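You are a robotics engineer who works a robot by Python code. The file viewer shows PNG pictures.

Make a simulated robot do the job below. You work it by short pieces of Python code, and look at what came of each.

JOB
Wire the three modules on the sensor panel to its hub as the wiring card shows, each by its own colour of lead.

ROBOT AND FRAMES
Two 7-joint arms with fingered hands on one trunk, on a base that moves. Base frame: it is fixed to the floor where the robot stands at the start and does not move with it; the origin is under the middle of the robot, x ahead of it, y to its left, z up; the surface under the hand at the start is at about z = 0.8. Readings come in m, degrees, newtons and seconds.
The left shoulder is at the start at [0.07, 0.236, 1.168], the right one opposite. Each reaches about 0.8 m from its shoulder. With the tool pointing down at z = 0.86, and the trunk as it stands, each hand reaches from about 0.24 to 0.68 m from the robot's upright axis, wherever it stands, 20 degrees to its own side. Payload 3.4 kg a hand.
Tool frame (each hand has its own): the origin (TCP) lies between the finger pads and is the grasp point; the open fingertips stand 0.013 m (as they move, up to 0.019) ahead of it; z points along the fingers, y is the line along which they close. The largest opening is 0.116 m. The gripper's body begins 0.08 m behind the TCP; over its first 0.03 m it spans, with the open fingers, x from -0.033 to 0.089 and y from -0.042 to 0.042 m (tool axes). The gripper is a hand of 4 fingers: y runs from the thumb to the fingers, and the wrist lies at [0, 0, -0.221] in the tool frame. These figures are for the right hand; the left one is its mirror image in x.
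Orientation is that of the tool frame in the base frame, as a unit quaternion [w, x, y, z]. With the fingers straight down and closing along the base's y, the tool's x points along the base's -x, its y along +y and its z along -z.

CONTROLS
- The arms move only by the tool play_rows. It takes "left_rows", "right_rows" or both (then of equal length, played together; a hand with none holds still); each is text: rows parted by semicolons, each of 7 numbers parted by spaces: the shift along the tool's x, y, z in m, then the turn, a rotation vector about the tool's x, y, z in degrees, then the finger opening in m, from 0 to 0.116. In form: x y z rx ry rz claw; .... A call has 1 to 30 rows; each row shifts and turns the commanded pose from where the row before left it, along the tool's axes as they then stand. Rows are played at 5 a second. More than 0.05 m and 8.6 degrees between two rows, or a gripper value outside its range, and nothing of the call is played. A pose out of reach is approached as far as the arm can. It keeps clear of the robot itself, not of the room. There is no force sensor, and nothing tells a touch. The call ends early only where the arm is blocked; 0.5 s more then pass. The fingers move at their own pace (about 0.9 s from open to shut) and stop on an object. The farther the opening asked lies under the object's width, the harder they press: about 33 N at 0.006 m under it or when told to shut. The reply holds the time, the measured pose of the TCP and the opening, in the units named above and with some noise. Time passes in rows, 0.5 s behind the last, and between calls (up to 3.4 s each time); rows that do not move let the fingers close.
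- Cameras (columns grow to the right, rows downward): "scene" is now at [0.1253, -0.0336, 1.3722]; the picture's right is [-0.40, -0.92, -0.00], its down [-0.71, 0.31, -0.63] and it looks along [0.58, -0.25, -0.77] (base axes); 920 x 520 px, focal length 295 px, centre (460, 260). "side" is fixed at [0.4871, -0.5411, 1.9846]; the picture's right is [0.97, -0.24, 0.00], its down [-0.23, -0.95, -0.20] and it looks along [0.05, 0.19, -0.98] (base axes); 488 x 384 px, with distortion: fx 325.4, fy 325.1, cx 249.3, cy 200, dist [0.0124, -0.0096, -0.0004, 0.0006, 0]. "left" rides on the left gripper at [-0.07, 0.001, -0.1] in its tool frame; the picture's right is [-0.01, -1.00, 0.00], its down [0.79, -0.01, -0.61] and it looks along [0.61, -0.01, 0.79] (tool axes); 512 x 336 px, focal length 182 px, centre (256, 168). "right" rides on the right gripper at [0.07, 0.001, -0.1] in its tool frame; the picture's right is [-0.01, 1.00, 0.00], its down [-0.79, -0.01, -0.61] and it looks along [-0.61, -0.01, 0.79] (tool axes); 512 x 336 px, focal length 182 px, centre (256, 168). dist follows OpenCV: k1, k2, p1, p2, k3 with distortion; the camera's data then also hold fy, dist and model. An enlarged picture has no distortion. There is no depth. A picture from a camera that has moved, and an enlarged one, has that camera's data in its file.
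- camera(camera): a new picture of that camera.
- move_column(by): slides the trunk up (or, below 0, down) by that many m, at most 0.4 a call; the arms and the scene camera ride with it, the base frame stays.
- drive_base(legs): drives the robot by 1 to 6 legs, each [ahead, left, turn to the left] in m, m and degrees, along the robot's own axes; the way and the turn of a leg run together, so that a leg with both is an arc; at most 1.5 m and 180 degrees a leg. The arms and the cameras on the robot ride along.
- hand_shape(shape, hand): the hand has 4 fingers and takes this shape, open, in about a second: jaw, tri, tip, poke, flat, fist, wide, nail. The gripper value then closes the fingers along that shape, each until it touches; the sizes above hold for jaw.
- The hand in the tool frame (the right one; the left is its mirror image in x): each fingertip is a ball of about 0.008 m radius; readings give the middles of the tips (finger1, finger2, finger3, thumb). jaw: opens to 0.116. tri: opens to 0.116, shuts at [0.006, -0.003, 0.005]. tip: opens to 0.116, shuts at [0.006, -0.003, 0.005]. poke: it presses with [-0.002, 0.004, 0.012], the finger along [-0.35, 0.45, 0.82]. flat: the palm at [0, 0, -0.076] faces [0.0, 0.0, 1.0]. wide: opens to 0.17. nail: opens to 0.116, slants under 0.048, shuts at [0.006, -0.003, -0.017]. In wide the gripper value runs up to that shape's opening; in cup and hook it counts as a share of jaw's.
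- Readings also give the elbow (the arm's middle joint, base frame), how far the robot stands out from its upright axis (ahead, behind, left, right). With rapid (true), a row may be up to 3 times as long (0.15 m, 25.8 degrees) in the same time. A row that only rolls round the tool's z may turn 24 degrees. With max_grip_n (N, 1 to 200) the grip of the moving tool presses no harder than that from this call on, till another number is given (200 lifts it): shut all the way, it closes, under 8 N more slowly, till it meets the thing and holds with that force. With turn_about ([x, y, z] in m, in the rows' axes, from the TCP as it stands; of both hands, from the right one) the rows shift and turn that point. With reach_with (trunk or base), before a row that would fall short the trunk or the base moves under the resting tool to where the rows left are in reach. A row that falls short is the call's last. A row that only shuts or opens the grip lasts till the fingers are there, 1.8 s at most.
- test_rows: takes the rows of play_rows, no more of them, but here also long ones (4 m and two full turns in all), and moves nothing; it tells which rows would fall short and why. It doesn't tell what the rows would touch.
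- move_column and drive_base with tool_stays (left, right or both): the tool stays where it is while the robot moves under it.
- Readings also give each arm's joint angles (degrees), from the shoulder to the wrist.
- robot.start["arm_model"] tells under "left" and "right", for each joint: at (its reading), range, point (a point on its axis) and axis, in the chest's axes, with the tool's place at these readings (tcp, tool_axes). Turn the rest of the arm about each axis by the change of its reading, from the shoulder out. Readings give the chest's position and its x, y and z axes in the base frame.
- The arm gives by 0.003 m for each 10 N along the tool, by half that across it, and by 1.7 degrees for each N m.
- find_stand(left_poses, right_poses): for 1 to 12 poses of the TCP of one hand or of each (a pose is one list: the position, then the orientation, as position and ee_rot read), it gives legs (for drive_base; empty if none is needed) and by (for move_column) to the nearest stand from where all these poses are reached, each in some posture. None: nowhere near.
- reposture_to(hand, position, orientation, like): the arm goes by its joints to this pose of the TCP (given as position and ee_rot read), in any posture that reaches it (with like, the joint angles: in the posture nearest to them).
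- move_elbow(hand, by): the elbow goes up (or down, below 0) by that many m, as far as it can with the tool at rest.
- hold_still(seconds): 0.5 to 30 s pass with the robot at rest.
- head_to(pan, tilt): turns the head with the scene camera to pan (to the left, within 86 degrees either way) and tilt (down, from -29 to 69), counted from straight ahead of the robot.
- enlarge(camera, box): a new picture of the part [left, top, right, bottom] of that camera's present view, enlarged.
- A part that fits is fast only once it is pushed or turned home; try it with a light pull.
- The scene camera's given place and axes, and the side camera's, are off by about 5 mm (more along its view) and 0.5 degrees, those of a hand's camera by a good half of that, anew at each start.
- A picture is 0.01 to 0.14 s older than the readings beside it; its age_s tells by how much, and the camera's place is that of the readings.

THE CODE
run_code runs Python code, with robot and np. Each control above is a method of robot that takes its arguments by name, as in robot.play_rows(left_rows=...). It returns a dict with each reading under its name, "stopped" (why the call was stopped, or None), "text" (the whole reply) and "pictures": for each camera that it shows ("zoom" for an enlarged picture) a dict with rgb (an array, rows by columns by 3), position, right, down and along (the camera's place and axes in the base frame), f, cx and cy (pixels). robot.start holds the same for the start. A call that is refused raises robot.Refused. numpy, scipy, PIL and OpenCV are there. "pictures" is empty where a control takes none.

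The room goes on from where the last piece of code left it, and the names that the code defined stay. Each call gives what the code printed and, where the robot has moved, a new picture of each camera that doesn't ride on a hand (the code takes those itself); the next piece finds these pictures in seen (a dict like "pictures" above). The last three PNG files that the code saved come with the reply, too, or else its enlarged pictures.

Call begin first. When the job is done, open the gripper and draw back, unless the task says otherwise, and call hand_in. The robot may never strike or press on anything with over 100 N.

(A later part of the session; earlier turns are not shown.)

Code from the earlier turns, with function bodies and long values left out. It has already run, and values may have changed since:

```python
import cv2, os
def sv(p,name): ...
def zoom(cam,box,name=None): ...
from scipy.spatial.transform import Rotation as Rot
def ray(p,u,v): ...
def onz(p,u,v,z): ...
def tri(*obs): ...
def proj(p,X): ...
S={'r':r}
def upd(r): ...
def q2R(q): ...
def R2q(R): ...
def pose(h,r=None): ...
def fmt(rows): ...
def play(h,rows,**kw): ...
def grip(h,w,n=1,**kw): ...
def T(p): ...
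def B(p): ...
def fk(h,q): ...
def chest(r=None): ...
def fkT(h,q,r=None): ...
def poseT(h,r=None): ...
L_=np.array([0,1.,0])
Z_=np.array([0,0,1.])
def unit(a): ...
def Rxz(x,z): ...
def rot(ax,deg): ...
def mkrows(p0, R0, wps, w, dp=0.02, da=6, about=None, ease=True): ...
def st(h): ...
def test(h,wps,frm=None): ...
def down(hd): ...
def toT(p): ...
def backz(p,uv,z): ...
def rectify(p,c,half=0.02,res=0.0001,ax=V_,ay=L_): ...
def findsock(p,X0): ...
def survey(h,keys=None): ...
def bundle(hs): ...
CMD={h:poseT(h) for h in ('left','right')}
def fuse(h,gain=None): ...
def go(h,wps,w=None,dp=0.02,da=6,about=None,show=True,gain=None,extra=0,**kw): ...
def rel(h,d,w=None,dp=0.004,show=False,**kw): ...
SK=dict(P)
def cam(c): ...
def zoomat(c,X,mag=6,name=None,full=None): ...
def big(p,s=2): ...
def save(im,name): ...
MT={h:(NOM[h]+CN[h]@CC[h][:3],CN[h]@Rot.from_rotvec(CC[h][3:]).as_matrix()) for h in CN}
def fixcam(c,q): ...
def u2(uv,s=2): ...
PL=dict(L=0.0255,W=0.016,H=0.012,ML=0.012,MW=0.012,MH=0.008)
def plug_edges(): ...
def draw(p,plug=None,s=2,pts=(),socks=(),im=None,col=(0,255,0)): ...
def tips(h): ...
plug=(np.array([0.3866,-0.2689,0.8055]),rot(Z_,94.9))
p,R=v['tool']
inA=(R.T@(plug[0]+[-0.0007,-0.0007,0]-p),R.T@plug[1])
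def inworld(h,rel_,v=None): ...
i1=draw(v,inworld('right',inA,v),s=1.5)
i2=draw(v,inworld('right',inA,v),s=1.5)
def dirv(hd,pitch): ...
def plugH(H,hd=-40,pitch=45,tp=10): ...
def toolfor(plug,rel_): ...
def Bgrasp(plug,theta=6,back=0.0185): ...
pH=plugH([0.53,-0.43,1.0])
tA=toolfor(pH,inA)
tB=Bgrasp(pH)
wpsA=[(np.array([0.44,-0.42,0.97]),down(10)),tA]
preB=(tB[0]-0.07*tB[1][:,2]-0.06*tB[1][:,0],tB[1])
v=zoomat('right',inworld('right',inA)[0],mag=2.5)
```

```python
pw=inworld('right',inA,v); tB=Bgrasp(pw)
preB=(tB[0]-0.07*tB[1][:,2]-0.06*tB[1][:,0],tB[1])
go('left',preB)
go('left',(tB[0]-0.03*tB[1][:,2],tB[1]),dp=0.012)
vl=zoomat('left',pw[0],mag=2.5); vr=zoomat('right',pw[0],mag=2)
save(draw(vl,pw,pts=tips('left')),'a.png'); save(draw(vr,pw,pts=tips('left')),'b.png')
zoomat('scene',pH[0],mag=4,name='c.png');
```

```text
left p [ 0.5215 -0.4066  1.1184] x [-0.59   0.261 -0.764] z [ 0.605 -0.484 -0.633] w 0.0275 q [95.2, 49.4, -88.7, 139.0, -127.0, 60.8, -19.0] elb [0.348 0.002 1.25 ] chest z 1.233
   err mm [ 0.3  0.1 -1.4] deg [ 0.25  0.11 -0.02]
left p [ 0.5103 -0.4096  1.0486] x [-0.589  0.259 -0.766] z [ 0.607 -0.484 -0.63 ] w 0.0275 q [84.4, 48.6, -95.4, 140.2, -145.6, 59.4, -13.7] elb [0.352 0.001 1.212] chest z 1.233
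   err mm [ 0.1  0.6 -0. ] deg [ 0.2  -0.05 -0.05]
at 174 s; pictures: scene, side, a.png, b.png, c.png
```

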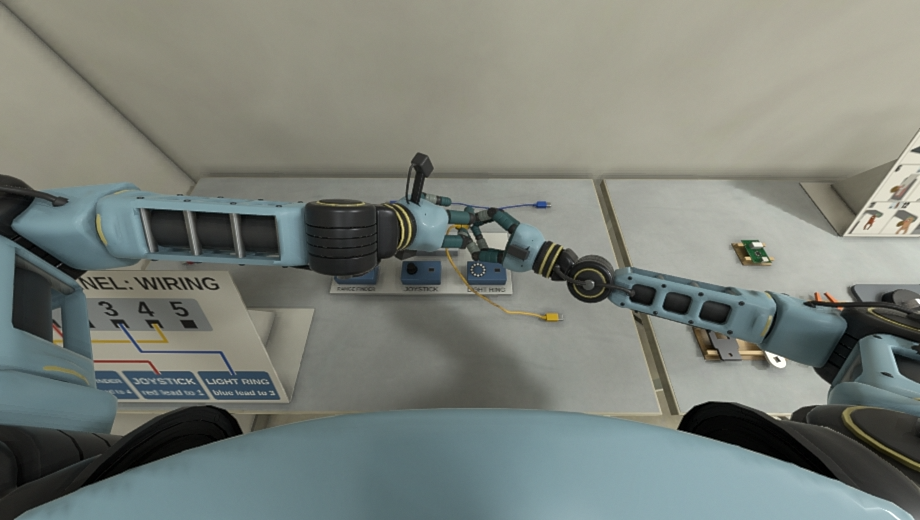

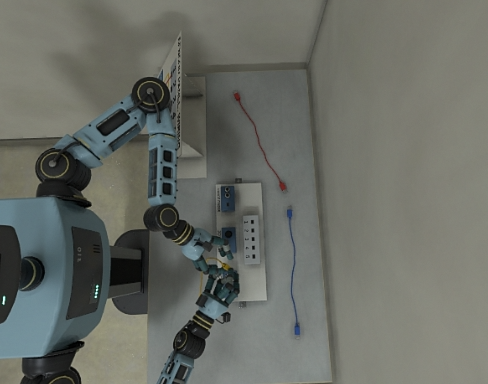

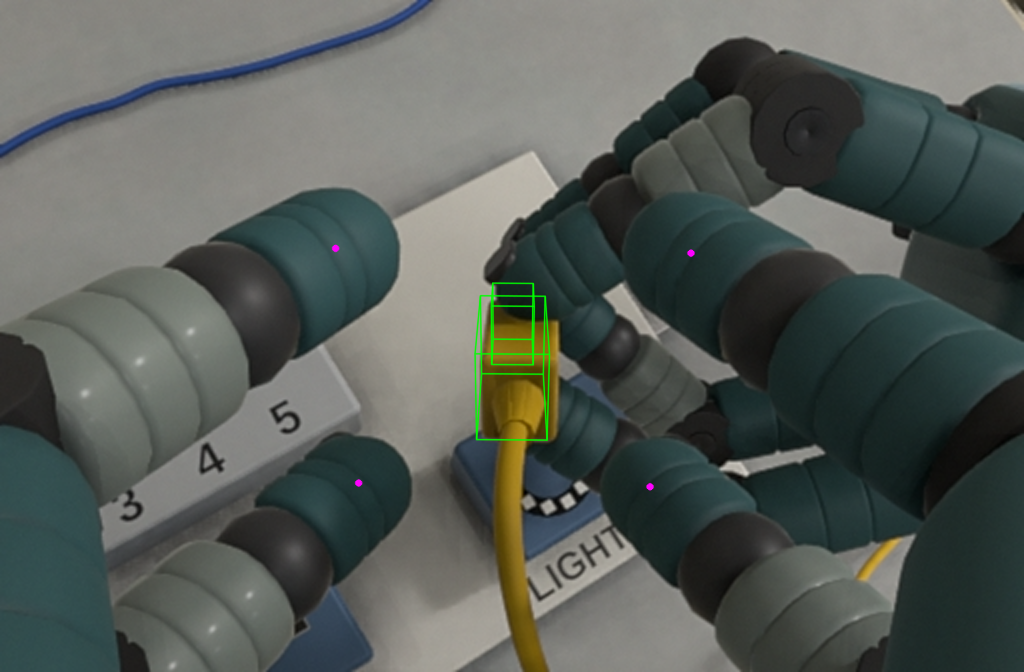

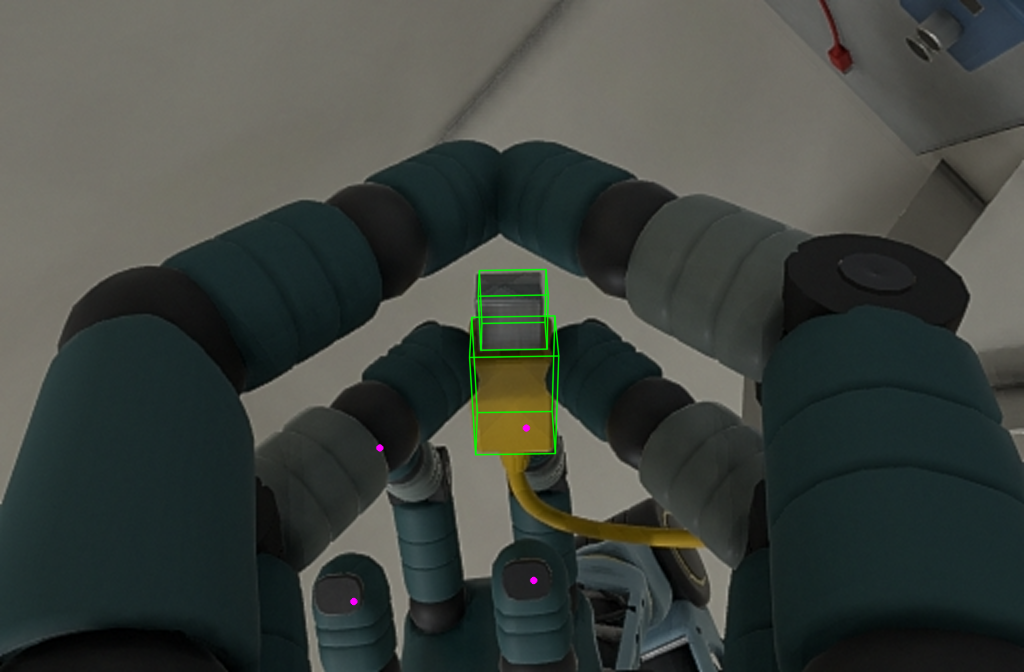

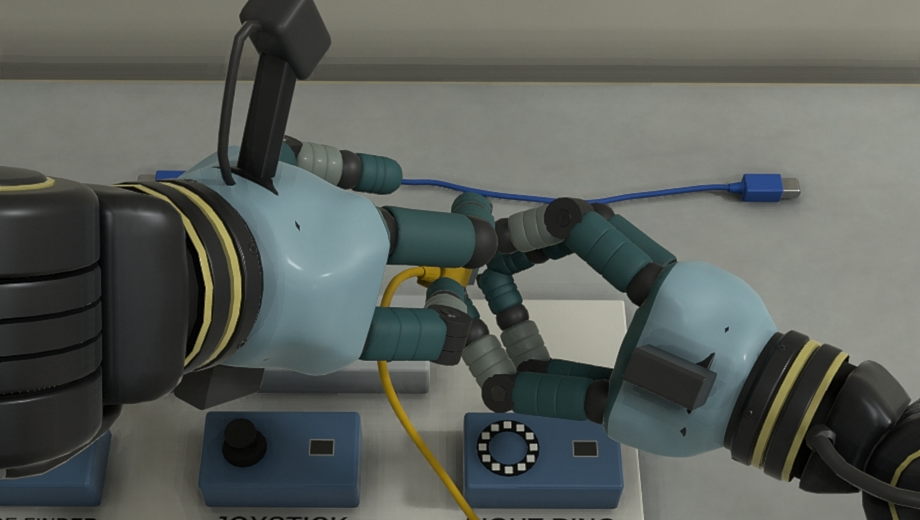

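```python
def relt(h,d,**kw): return rel(h,CMD[h][1]@np.array(d,float),**kw)
relt('left',[0,-0.0017,0.030],dp=0.006); st('left')
vl=zoomat('left',pw[0]-0.015*pw[1][:,0],mag=3); vr=zoomat('right',pw[0]-0.015*pw[1][:,0],mag=3)
save(draw(vl,pw,pts=tips('left')),'a.png'); save(draw(vr,pw,pts=tips('left')),'b.png')
zoomat('side',pH[0],mag=6,name='c.png');
```

```text
left p [ 0.5279 -0.4268  1.0285] x [-0.589  0.26  -0.765] z [ 0.607 -0.482 -0.632] w 0.0275 q [83.8, 43.9, -97.6, 134.6, -147.9, 57.7, -12.5] elb [ 0.366 -0.016  1.204] chest z 1.2304
at 176 s; pictures: scene, side, a.png, b.png, c.png
```

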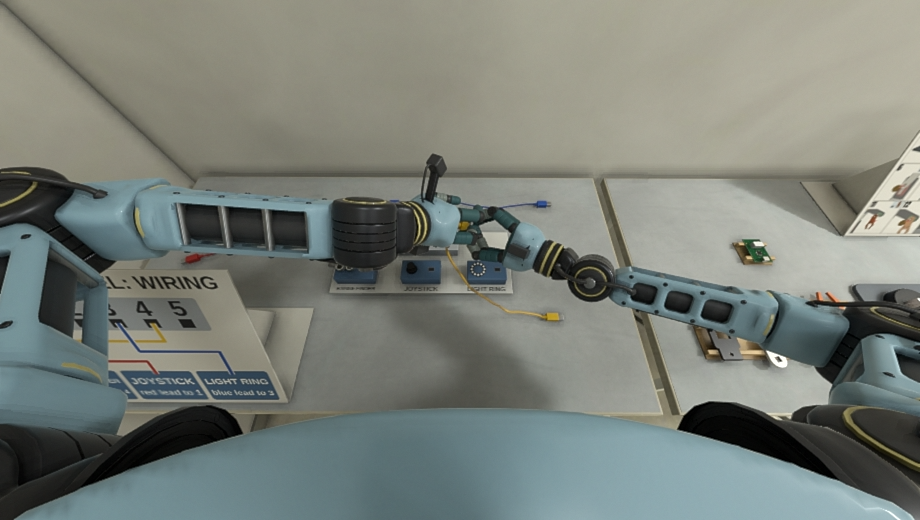

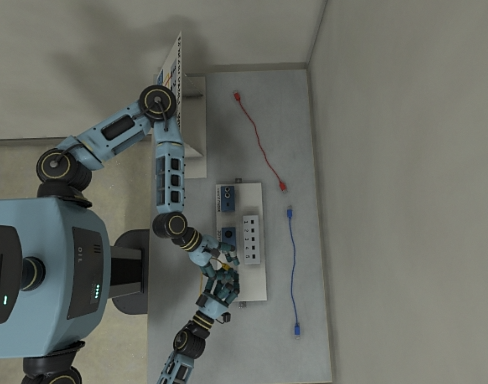

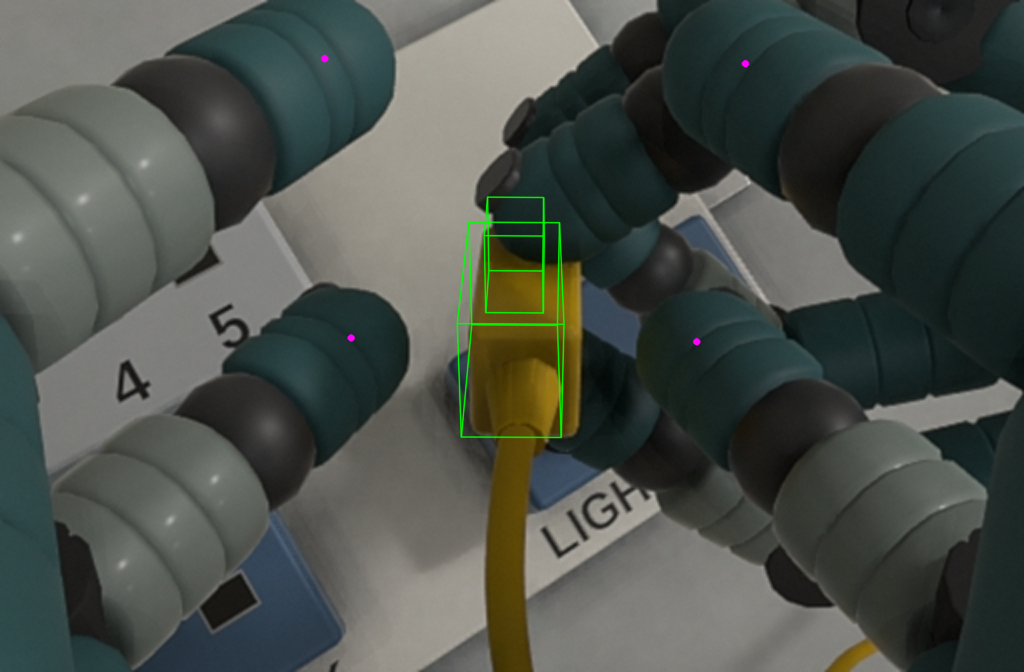

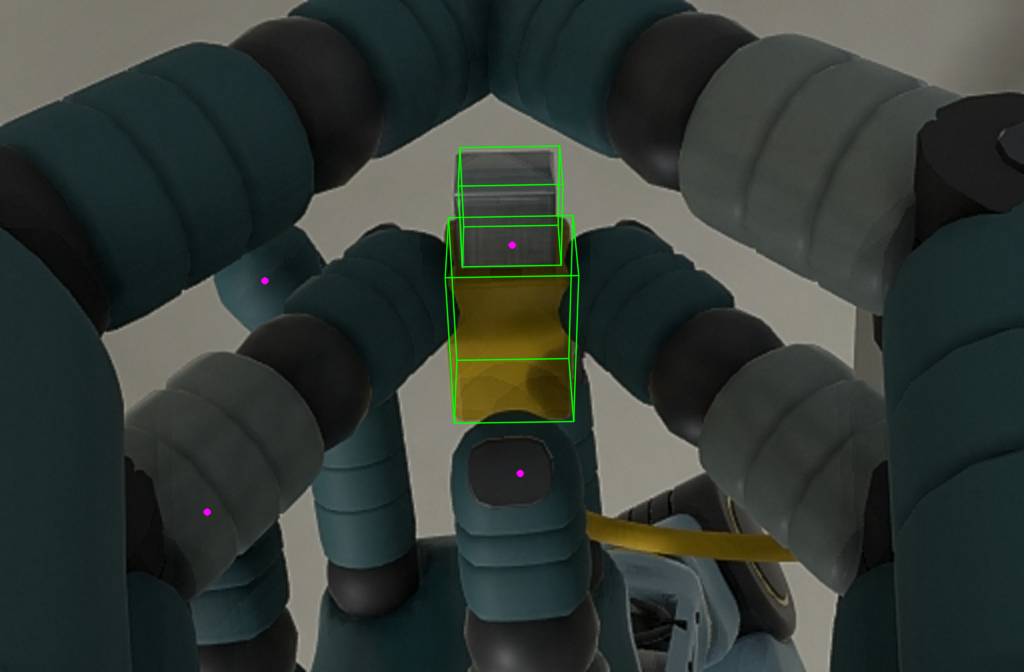

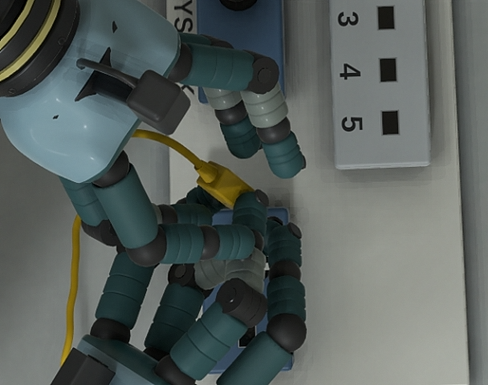

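```python
relt('left',[0,0,0.001])
grip('left',0.016); r=grip('left',0.002,n=2,max_grip_n=30); print(r['left_gripper_width'],r['left_fingertips'])
vr=zoomat('right',pw[0]-0.015*pw[1][:,0],mag=3); i1=draw(vr,pw,pts=tips('left'),s=1.5)
grip('right',0.028,n=2)
vr=zoomat('right',pw[0]-0.015*pw[1][:,0],mag=3); i2=draw(vr,pw,pts=tips('left'),s=1.5); save(np.hstack([i1,i2]),'a.png')
relt('right',[0.02,0,-0.012],dp=0.006); relt('right',[0.01,0,-0.03],dp=0.01)
vl=zoomat('left',pw[0]-0.005*pw[1][:,0],mag=4); vr=zoomat('right',pw[0]-0.005*pw[1][:,0],mag=4)
save(draw(vl,pw,pts=tips('left')),'b.png'); save(draw(vr,pw,pts=tips('left')),'c.png'); print(S['r']['left_gripper_width'],S['r']['left_fingertips'])
```

```text
0.004 [[-0.0184, 0.0052, 0.0032], [0.0194, 0.0106, 0.0042], [0.0188, -0.0113, 0.004], [-0.0192, -0.0039, 0.0021]]
0.004 [[-0.0184, 0.0052, 0.0032], [0.0194, 0.0106, 0.0042], [0.0188, -0.0113, 0.004], [-0.0192, -0.0039, 0.0021]]
at 183 s; pictures: scene, side, a.png, b.png, c.png
```

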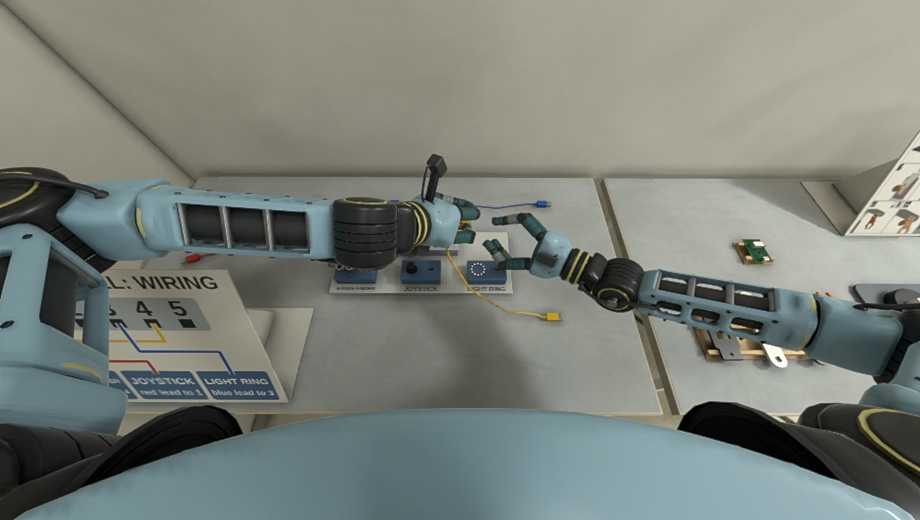

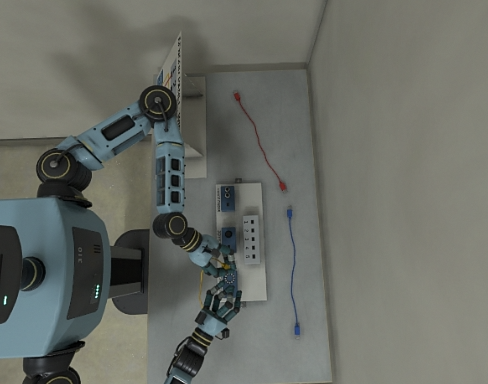

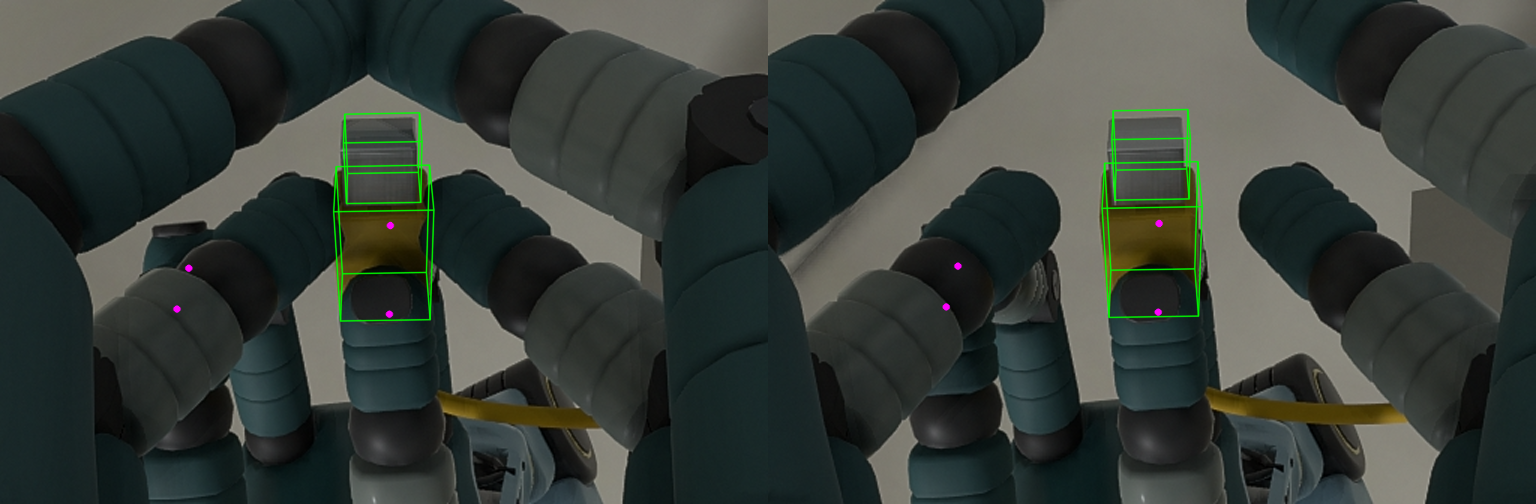

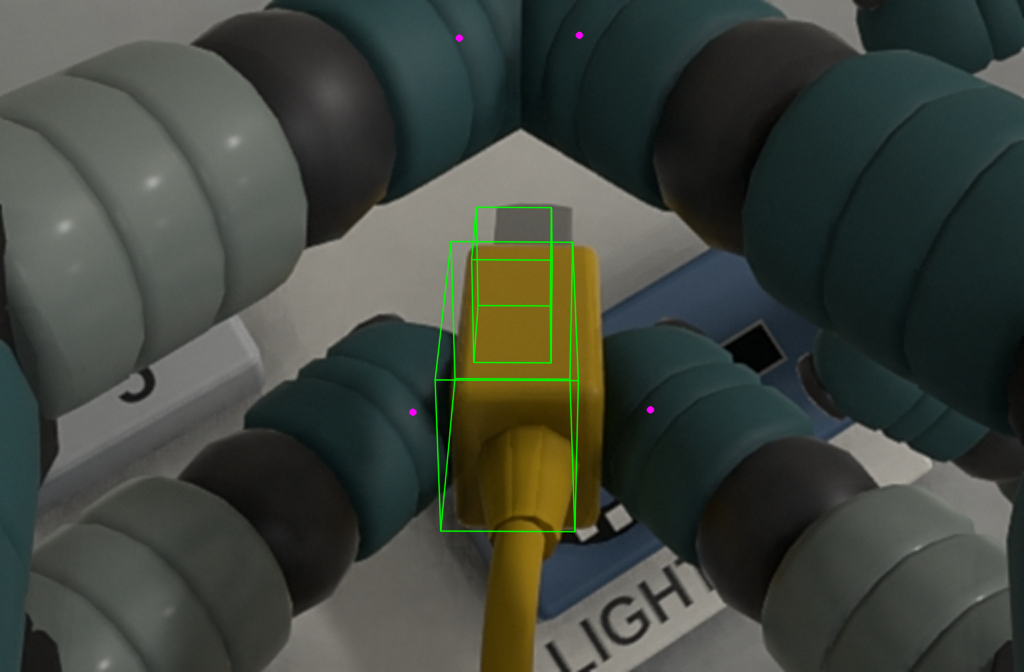

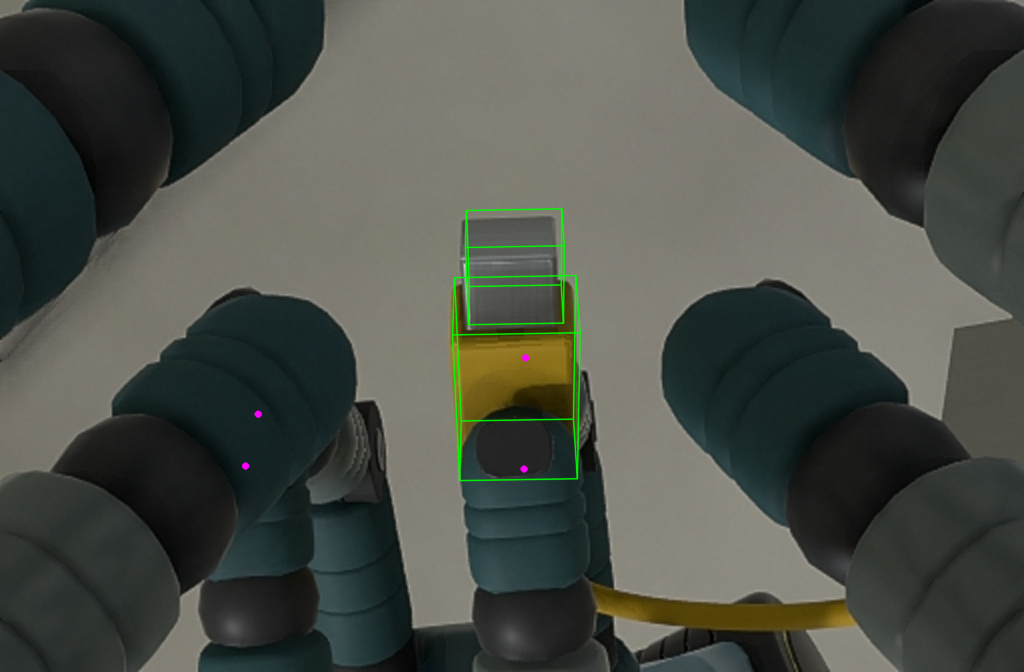

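```python
p,R=vl['tool']; inB=(R.T@(pw[0]-p)+[0,-0.0019,0],R.T@pw[1]); print(inB, np.degrees(Rot.from_matrix(inB[1]).as_rotvec()))
save(draw(vl,inworld('left',inB,vl)),'a.png')
def plug_at(k,gap,inB):
    # plug pointing down over socket k, metal tip 'gap' above the top; left tool x toward +l
    s=np.sign(inB[1][0,1]); w=s*L_; a=-Z_
    return (SK[k]+[0,0,gap+PL['ML']],np.column_stack([a,w,np.cross(a,w)]))
relt('right',[0,0,-0.06],dp=0.02)
def lookpose(h,campos,target,z,x):
    R=Rxz(x,z); p=np.array(campos)-R@MT[h][0]; return (p,R)
tI=toolfor(plug_at('R',0.02,inB),inB); print(tI)
mid=(np.array([0.47,-0.30,0.97]),rot(Z_,25)@tI[1])
test('left',[mid,tI])
```

```text
(array([ 0.0204, -0.0002,  0.0206]), array([[ 0.1051, -0.9945,  0.0012],
       [ 0.0004, -0.0012, -1.    ],
       [ 0.9945,  0.1051,  0.0003]])) [ 72.0633 -64.7687  64.8763]
(array([ 0.5202, -0.2254,  0.8965]), array([[-0.0012,  1.    , -0.0003],
       [ 0.9945,  0.0012, -0.1051],
       [-0.1051, -0.0004, -0.9945]]))
every row is in reach
left fingertips at the last pose, as now bent (base frame): [[0.463, -0.348, 0.895], [0.476, -0.312, 0.89], [0.455, -0.308, 0.89], [0.454, -0.346, 0.896]]
at 185 s; pictures: scene, side, a.png
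```

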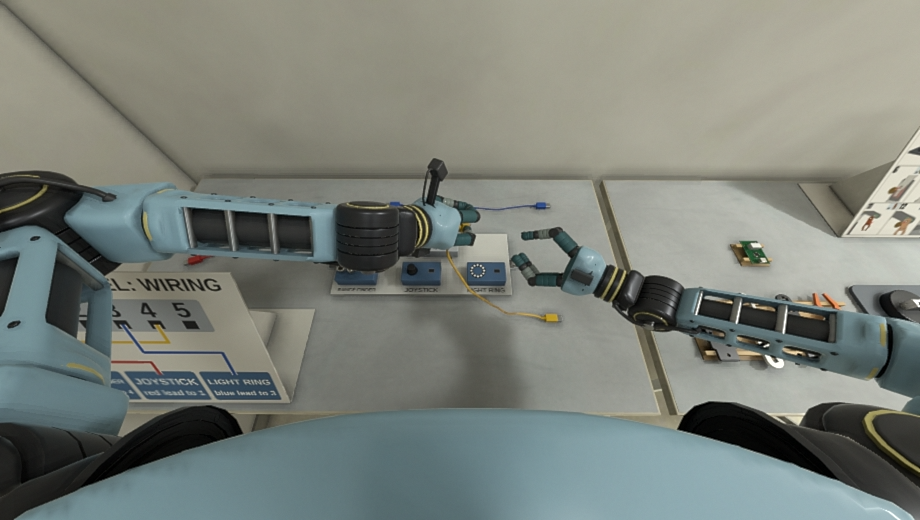

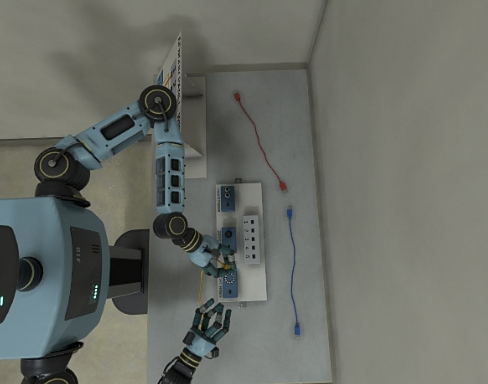

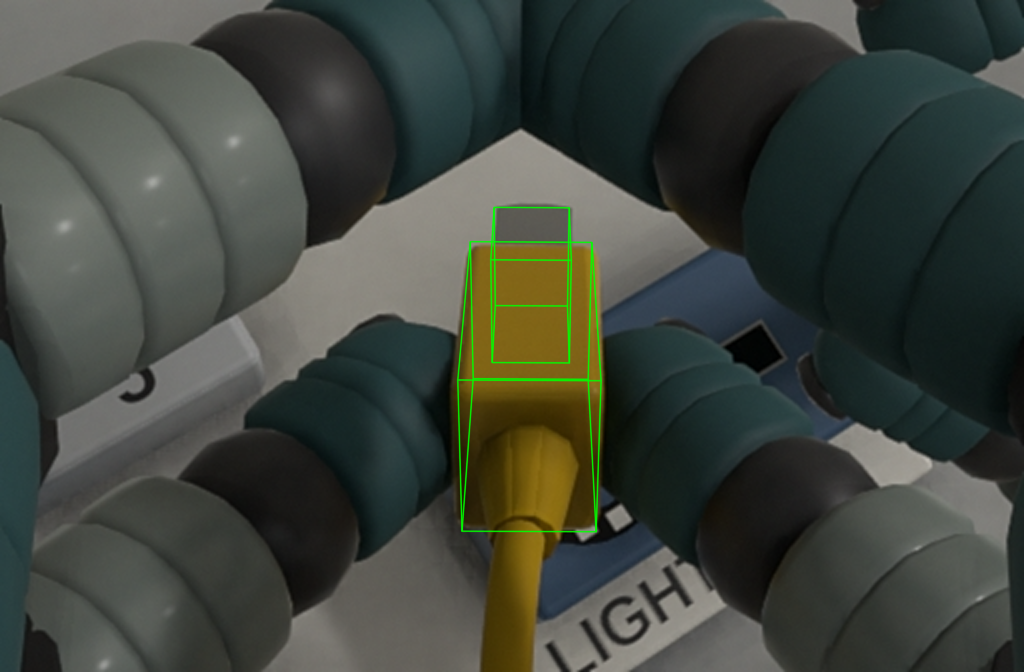

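```python
go('left',mid,dp=0.015,da=5)
go('left',[(tI[0]+[0,0,0.03],tI[1]),tI],dp=0.012,da=5)
vl=zoomat('left',SK['R']+[0,0,0.015],mag=4); save(draw(vl,inworld('left',inB,vl),socks=[SK['R']]),'a.png')
vs=zoomat('scene',SK['R']+[0,0,0.015],mag=6); save(vs['rgb'],'b.png')
```

```text
left p [ 0.4713 -0.3021  0.9677] x [-0.425  0.9   -0.102] z [ 0.041 -0.094 -0.995] w 0.004 q [98.5, 47.8, -108.0, 124.3, -93.0, 71.2, -79.7] elb [ 0.351 -0.001  1.257] chest z 1.2371
   err mm [ 1.3 -2.1 -2.3] deg [ 0.15  0.18 -0.19]
left p [ 0.5198 -0.2252  0.8959] x [-0.001  0.995 -0.102] z [-0.001 -0.102 -0.995] w 0.004 q [90.2, 52.8, -112.3, 108.5, -93.7, 64.1, -125.4] elb [0.335 0.017 1.23 ] chest z 1.2401
   err mm [-0.4  0.3 -0.6] deg [0.01 0.16 0.01]
at 192 s; pictures: scene, side, a.png, b.png
```

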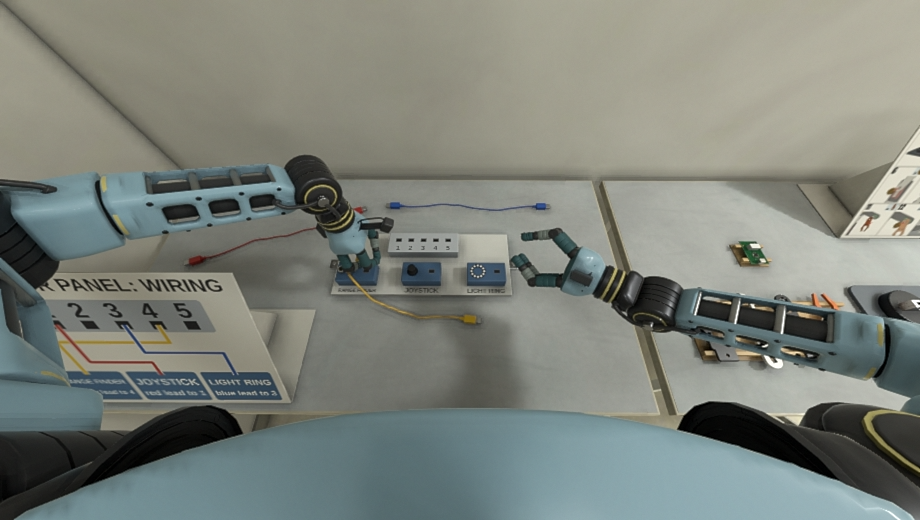

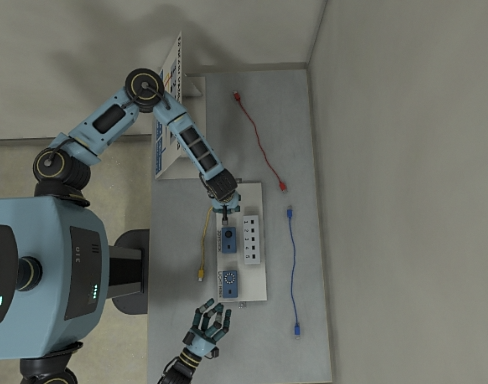

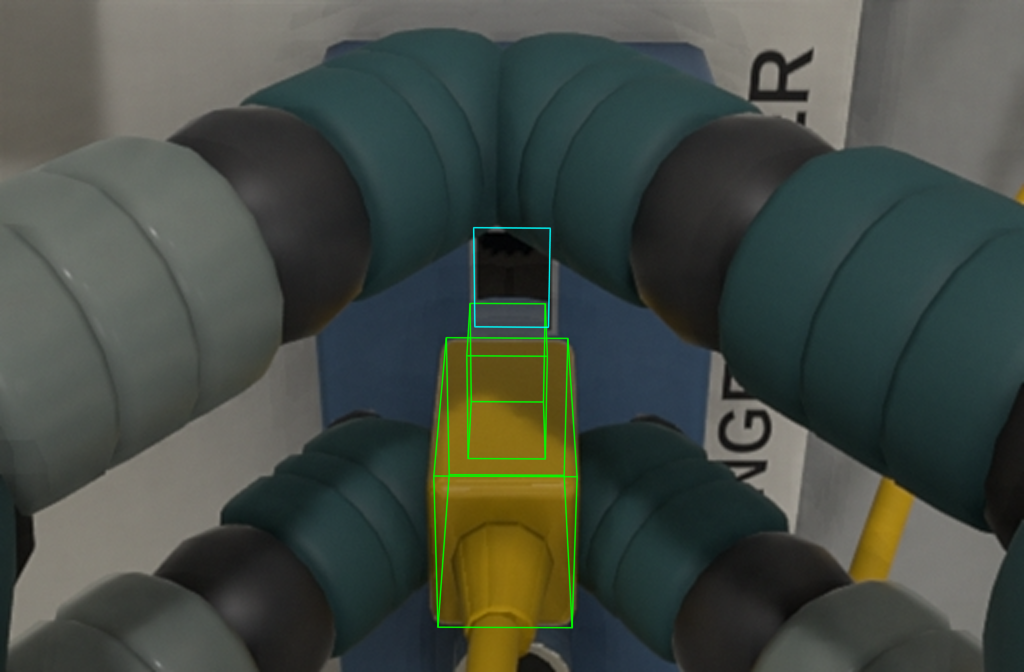

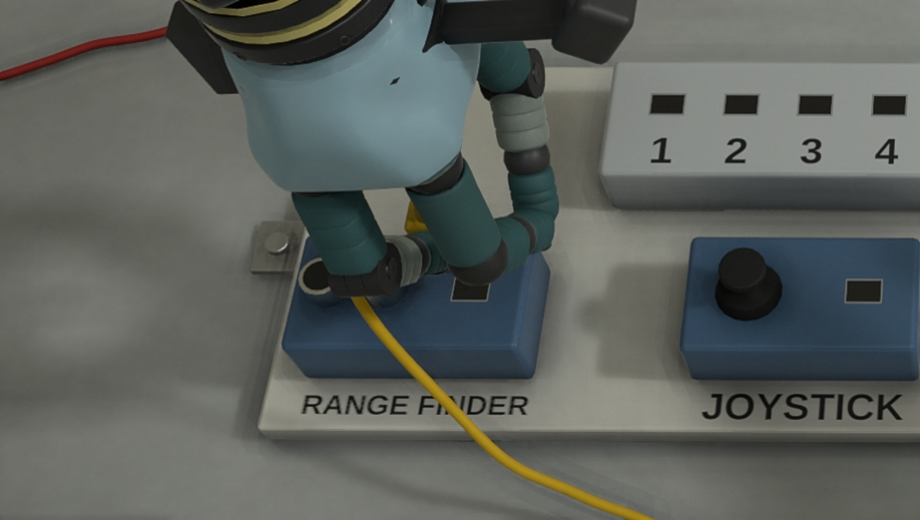

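```python
def obspose(target,hd=40,dist=0.23,zc=0.925,tilt=35):
    z=dirv(hd,90-tilt); x=-dirv(hd,-tilt)   # camera on the under side
    R=Rxz(x,z); c=np.array(target)-dist*dirv(hd,0); c[2]=zc
    return (c-R@MT['right'][0],R)
tO=obspose(SK['R'],hd=42); print(tO); st('right')
wpsO=[(np.array([0.47,-0.56,0.97]),Rxz(-dirv(70,-35),dirv(70,55))),(tO[0]+[0,-0.06,0.03],tO[1]),tO]
test('right',wpsO)
```

```text
(array([ 0.434 , -0.2861,  0.8849]), array([[-0.6087, -0.6691,  0.4263],
       [-0.5481,  0.7431,  0.3838],
       [-0.5736, -0.    , -0.8192]]))
right p [ 0.4976 -0.5426  0.9815] x [ 0.547 -0.446 -0.709] z [ 0.529  0.84  -0.12 ] w 0.0282 q [50.2, 79.3, -97.7, 123.9, -128.2, -25.5, 46.7] elb [ 0.223 -0.926  1.185] chest z 1.2401
every row is in reach
right fingertips at the last pose, as now bent (base frame): [[0.341, -0.358, 0.87], [0.369, -0.342, 0.891], [0.391, -0.381, 0.891], [0.364, -0.396, 0.869]]
at 192 s; pictures: scene, side
```

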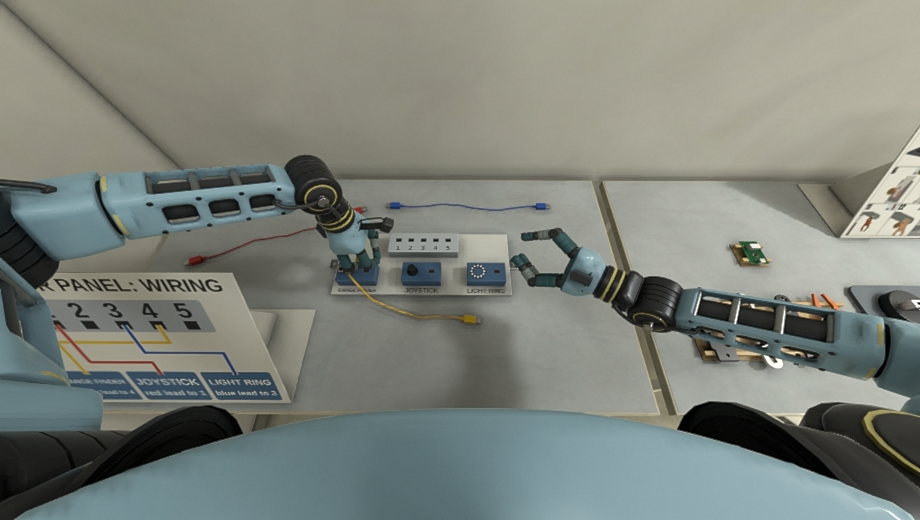

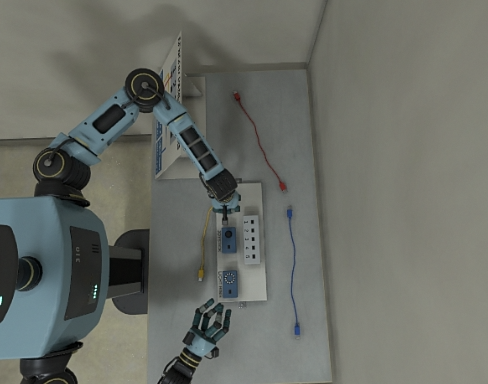

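```python
go('right',wpsO,w=0.06)
rel('left',[0,0,-0.015])
def look(k,magl=6,magr=6,tag=''):
    global vl,vr
    vl=zoomat('left',SK[k]+[0,0,0.008],mag=magl); pl=inworld('left',inB,vl); save(draw(vl,pl,socks=[SK[k]]),'a.png')
    vr=zoomat('right',SK[k]+[0,0,0.012],mag=magr); save(draw(vr,pl,socks=[SK[k]]),'b.png')
    print('tip-socket mm',((pl[0]+pl[1][:,0]*PL['ML']-SK[k])*1000).round(1),'axis',pl[1][:,0].round(3),'w',pl[1][:,1].round(3))
look('R')
```

```text
right p [ 0.4349 -0.2871  0.8835] x [-0.605 -0.553 -0.572] z [ 0.425  0.383 -0.82 ] w 0.0594 q [43.8, 9.6, -88.0, 109.4, -163.9, 77.9, 145.2] elb [ 0.35  -0.676  1.04 ] chest z 1.238
   err mm [ 0.9 -1.  -1.4] deg [-0.03  0.09 -0.36]
tip-socket mm [0.2 0.4 3.7] axis [ 0.004 -0.001 -1.   ] w [-0.001 -1.     0.001]
at 202 s; pictures: scene, side, a.png, b.png
```

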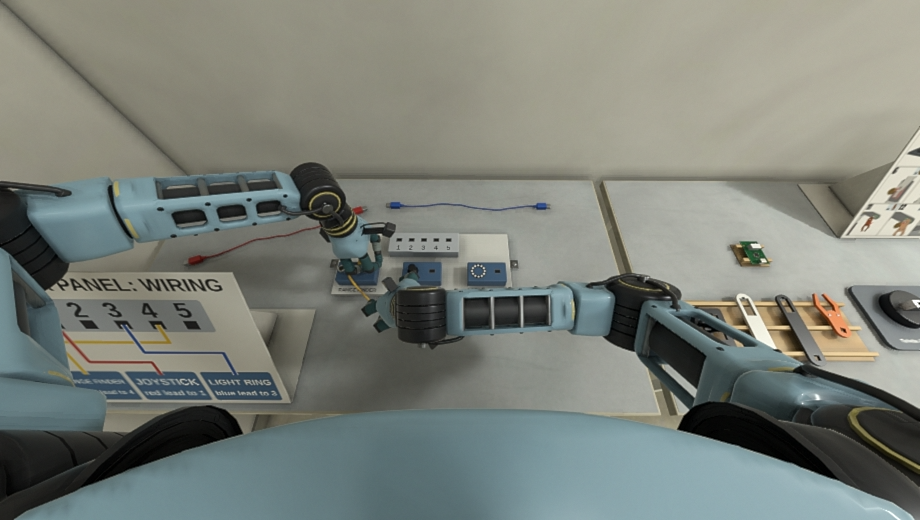

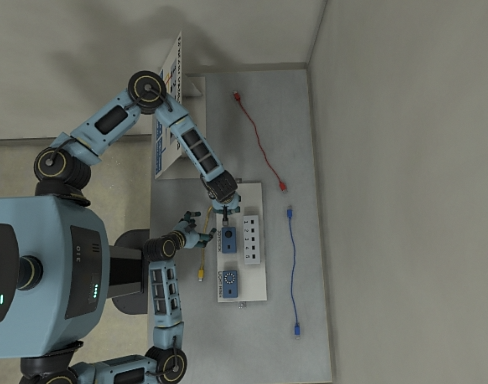

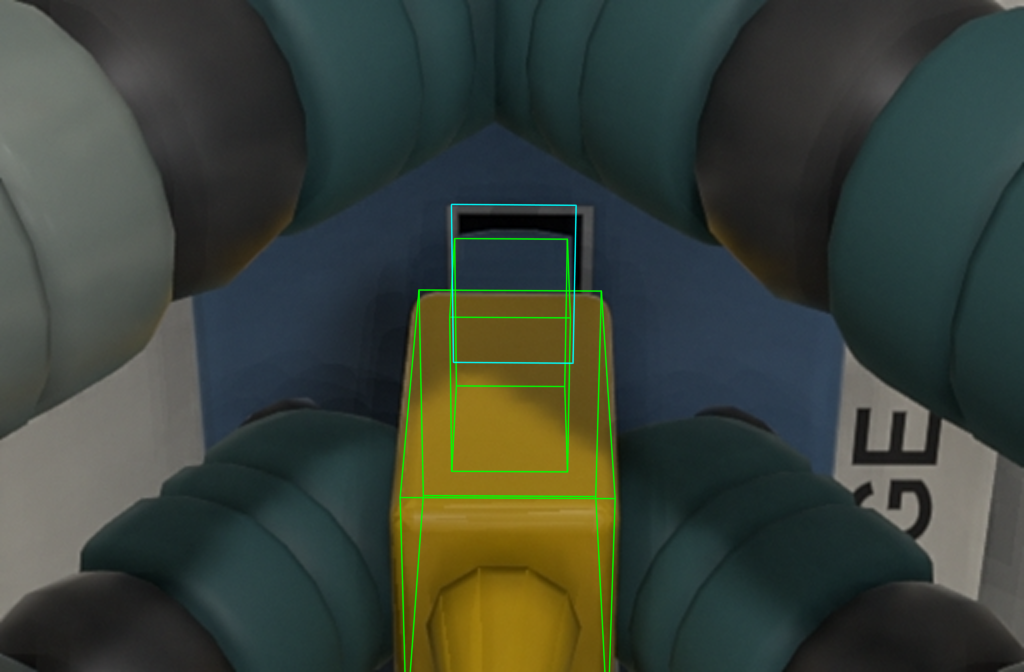

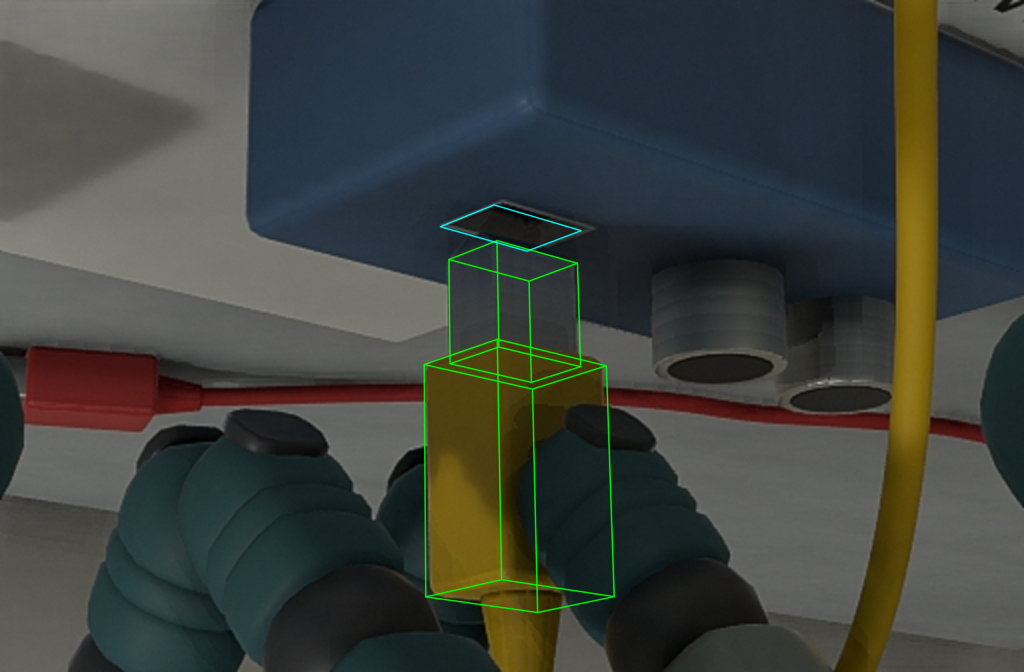

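```python
def gam(p,g=0.6):
    q=dict(p); q['rgb']=(255*(p['rgb']/255.)**g).astype(np.uint8); return q
def look(k,magl=6,magr=6,model=True):
    global vl,vr
    vl=zoomat('left',SK[k]+[0,0,0.008],mag=magl); pl=inworld('left',inB,vl); i1=draw(gam(vl),pl if model else None,socks=[SK[k]] if model else [])
    vr=zoomat('right',SK[k]+[0,0,0.012],mag=magr); i2=draw(gam(vr),pl if model else None,socks=[SK[k]] if model else [])
    if vr['down'][2]>0: i2=i2[::-1,::-1]
    save(np.hstack([i1[:,212:812],i2[:,112:912]]),'a.png')
    print('tip-socket mm',((pl[0]+pl[1][:,0]*PL['ML']-SK[k])*1000).round(1),'axis',pl[1][:,0].round(3),'w',pl[1][:,1].round(3),'cmd',CMD['left'][0],'meas',poseT('left')[0])
rel('left',[-0.0006,0.0001,-0.002],dp=0.001); look('R',model=False); os.replace('a.png','b.png')
rel('left',[0,0,-0.005],dp=0.001); look('R')
```

```text
tip-socket mm [-0.4  0.1  2.4] axis [ 0.003  0.001 -1.   ] w [-0.    -1.    -0.001] cmd [ 0.5196 -0.2253  0.8794] meas [ 0.5198 -0.2249  0.8802]
tip-socket mm [-0.4  0.7 -2.3] axis [ 0.004  0.002 -1.   ] w [-0.001 -1.    -0.002] cmd [ 0.5196 -0.2253  0.8744] meas [ 0.5193 -0.2248  0.8743]
at 204 s; pictures: scene, side, b.png, a.png
```

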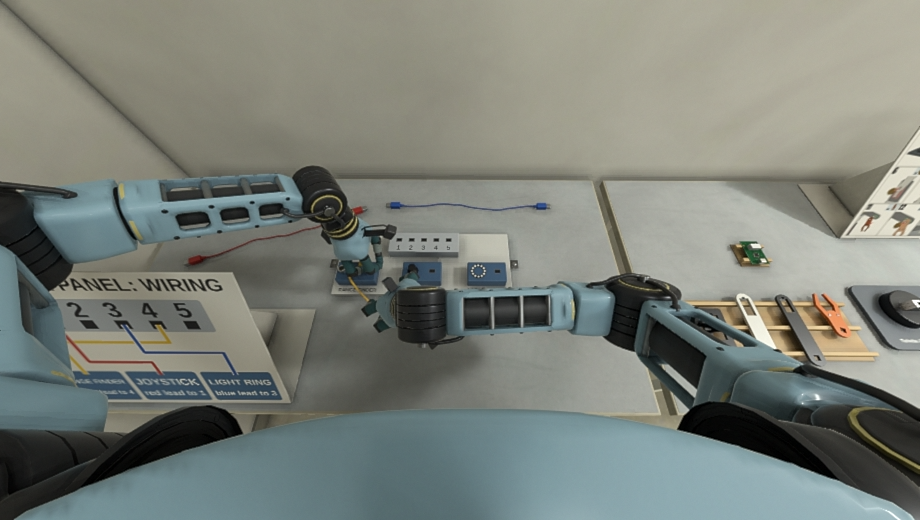

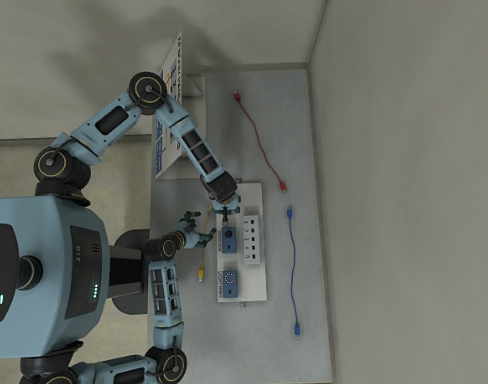

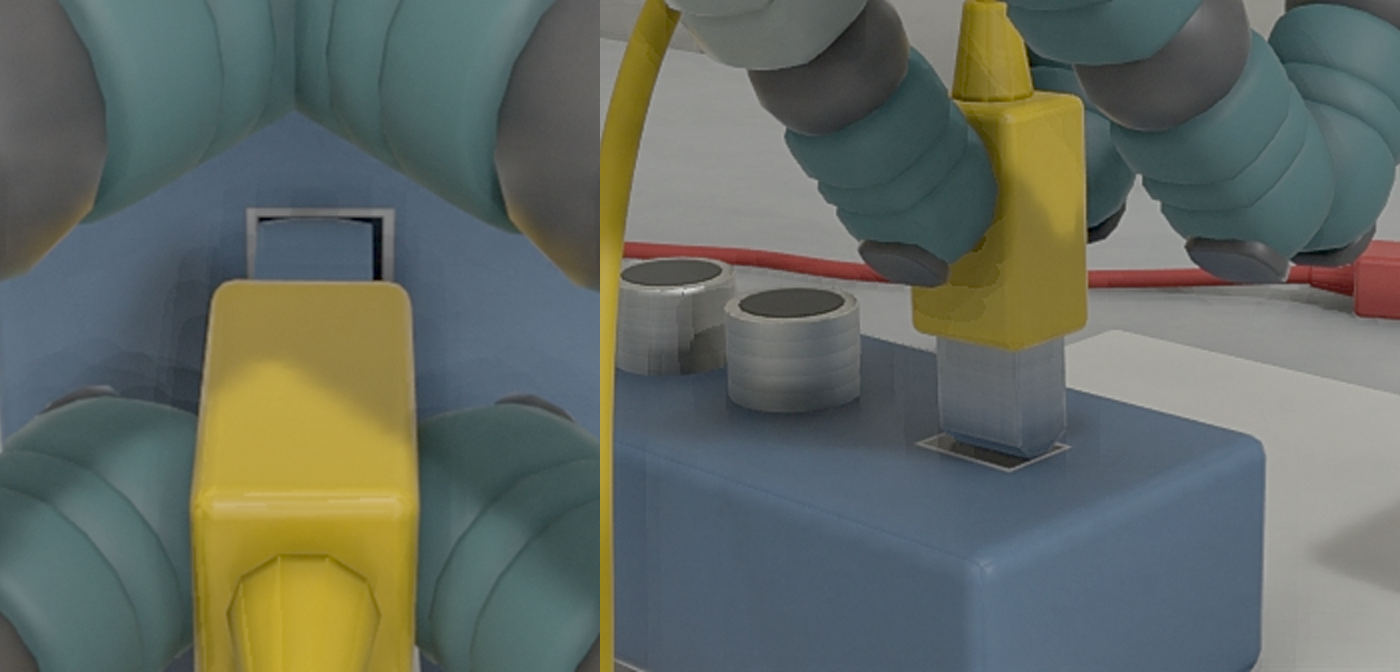

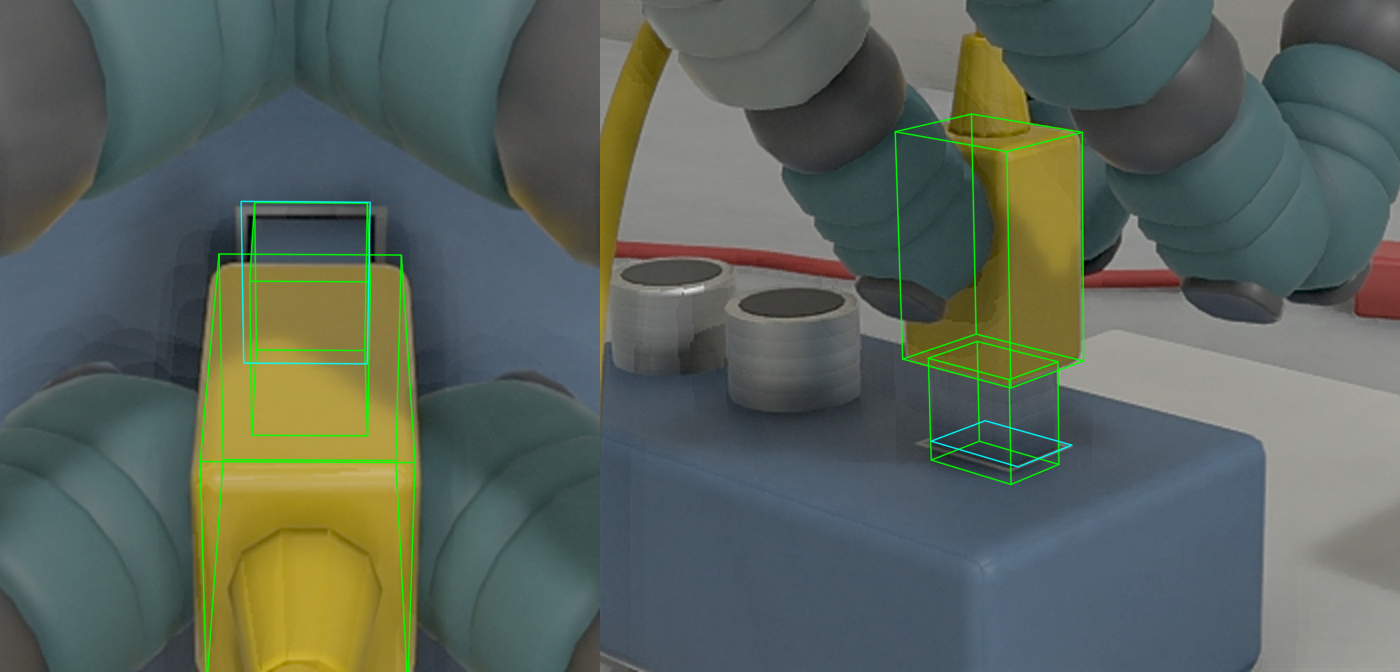

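```python
rel('left',[0,0,-0.006],dp=0.001); look('R',model=False); os.replace('a.png','b.png')
rel('left',[0,0,-0.005],dp=0.001); look('R',model=False); print(S['r']['left_fingertips'])
```

```text
tip-socket mm [-0.4  0.5 -7. ] axis [ 0.006  0.005 -1.   ] w [ 0.001 -1.    -0.005] cmd [ 0.5196 -0.2253  0.8684] meas [ 0.5186 -0.2248  0.8707]
left p [ 0.5193 -0.225   0.8664] x [-0.001  0.995 -0.098] z [ 0.    -0.098 -0.995] w 0.0045 q [86.8, 50.8, -113.4, 105.7, -96.2, 61.1, -125.1] elb [0.341 0.008 1.217] chest z 1.238
   err mm [-0.2  0.2  3. ] deg [-0.04  0.4   0.01]
tip-socket mm [ -0.3   0.7 -11.1] axis [ 0.005  0.007 -1.   ] w [ 0.001 -1.    -0.007] cmd [ 0.5196 -0.2253  0.8634] meas [ 0.5193 -0.225   0.8664]
[[-0.0184, 0.0052, 0.0032], [0.0194, 0.0106, 0.0042], [0.0188, -0.0113, 0.004], [-0.0192, -0.0039, 0.0021]]
at 208 s; pictures: scene, side, b.png, a.png
```

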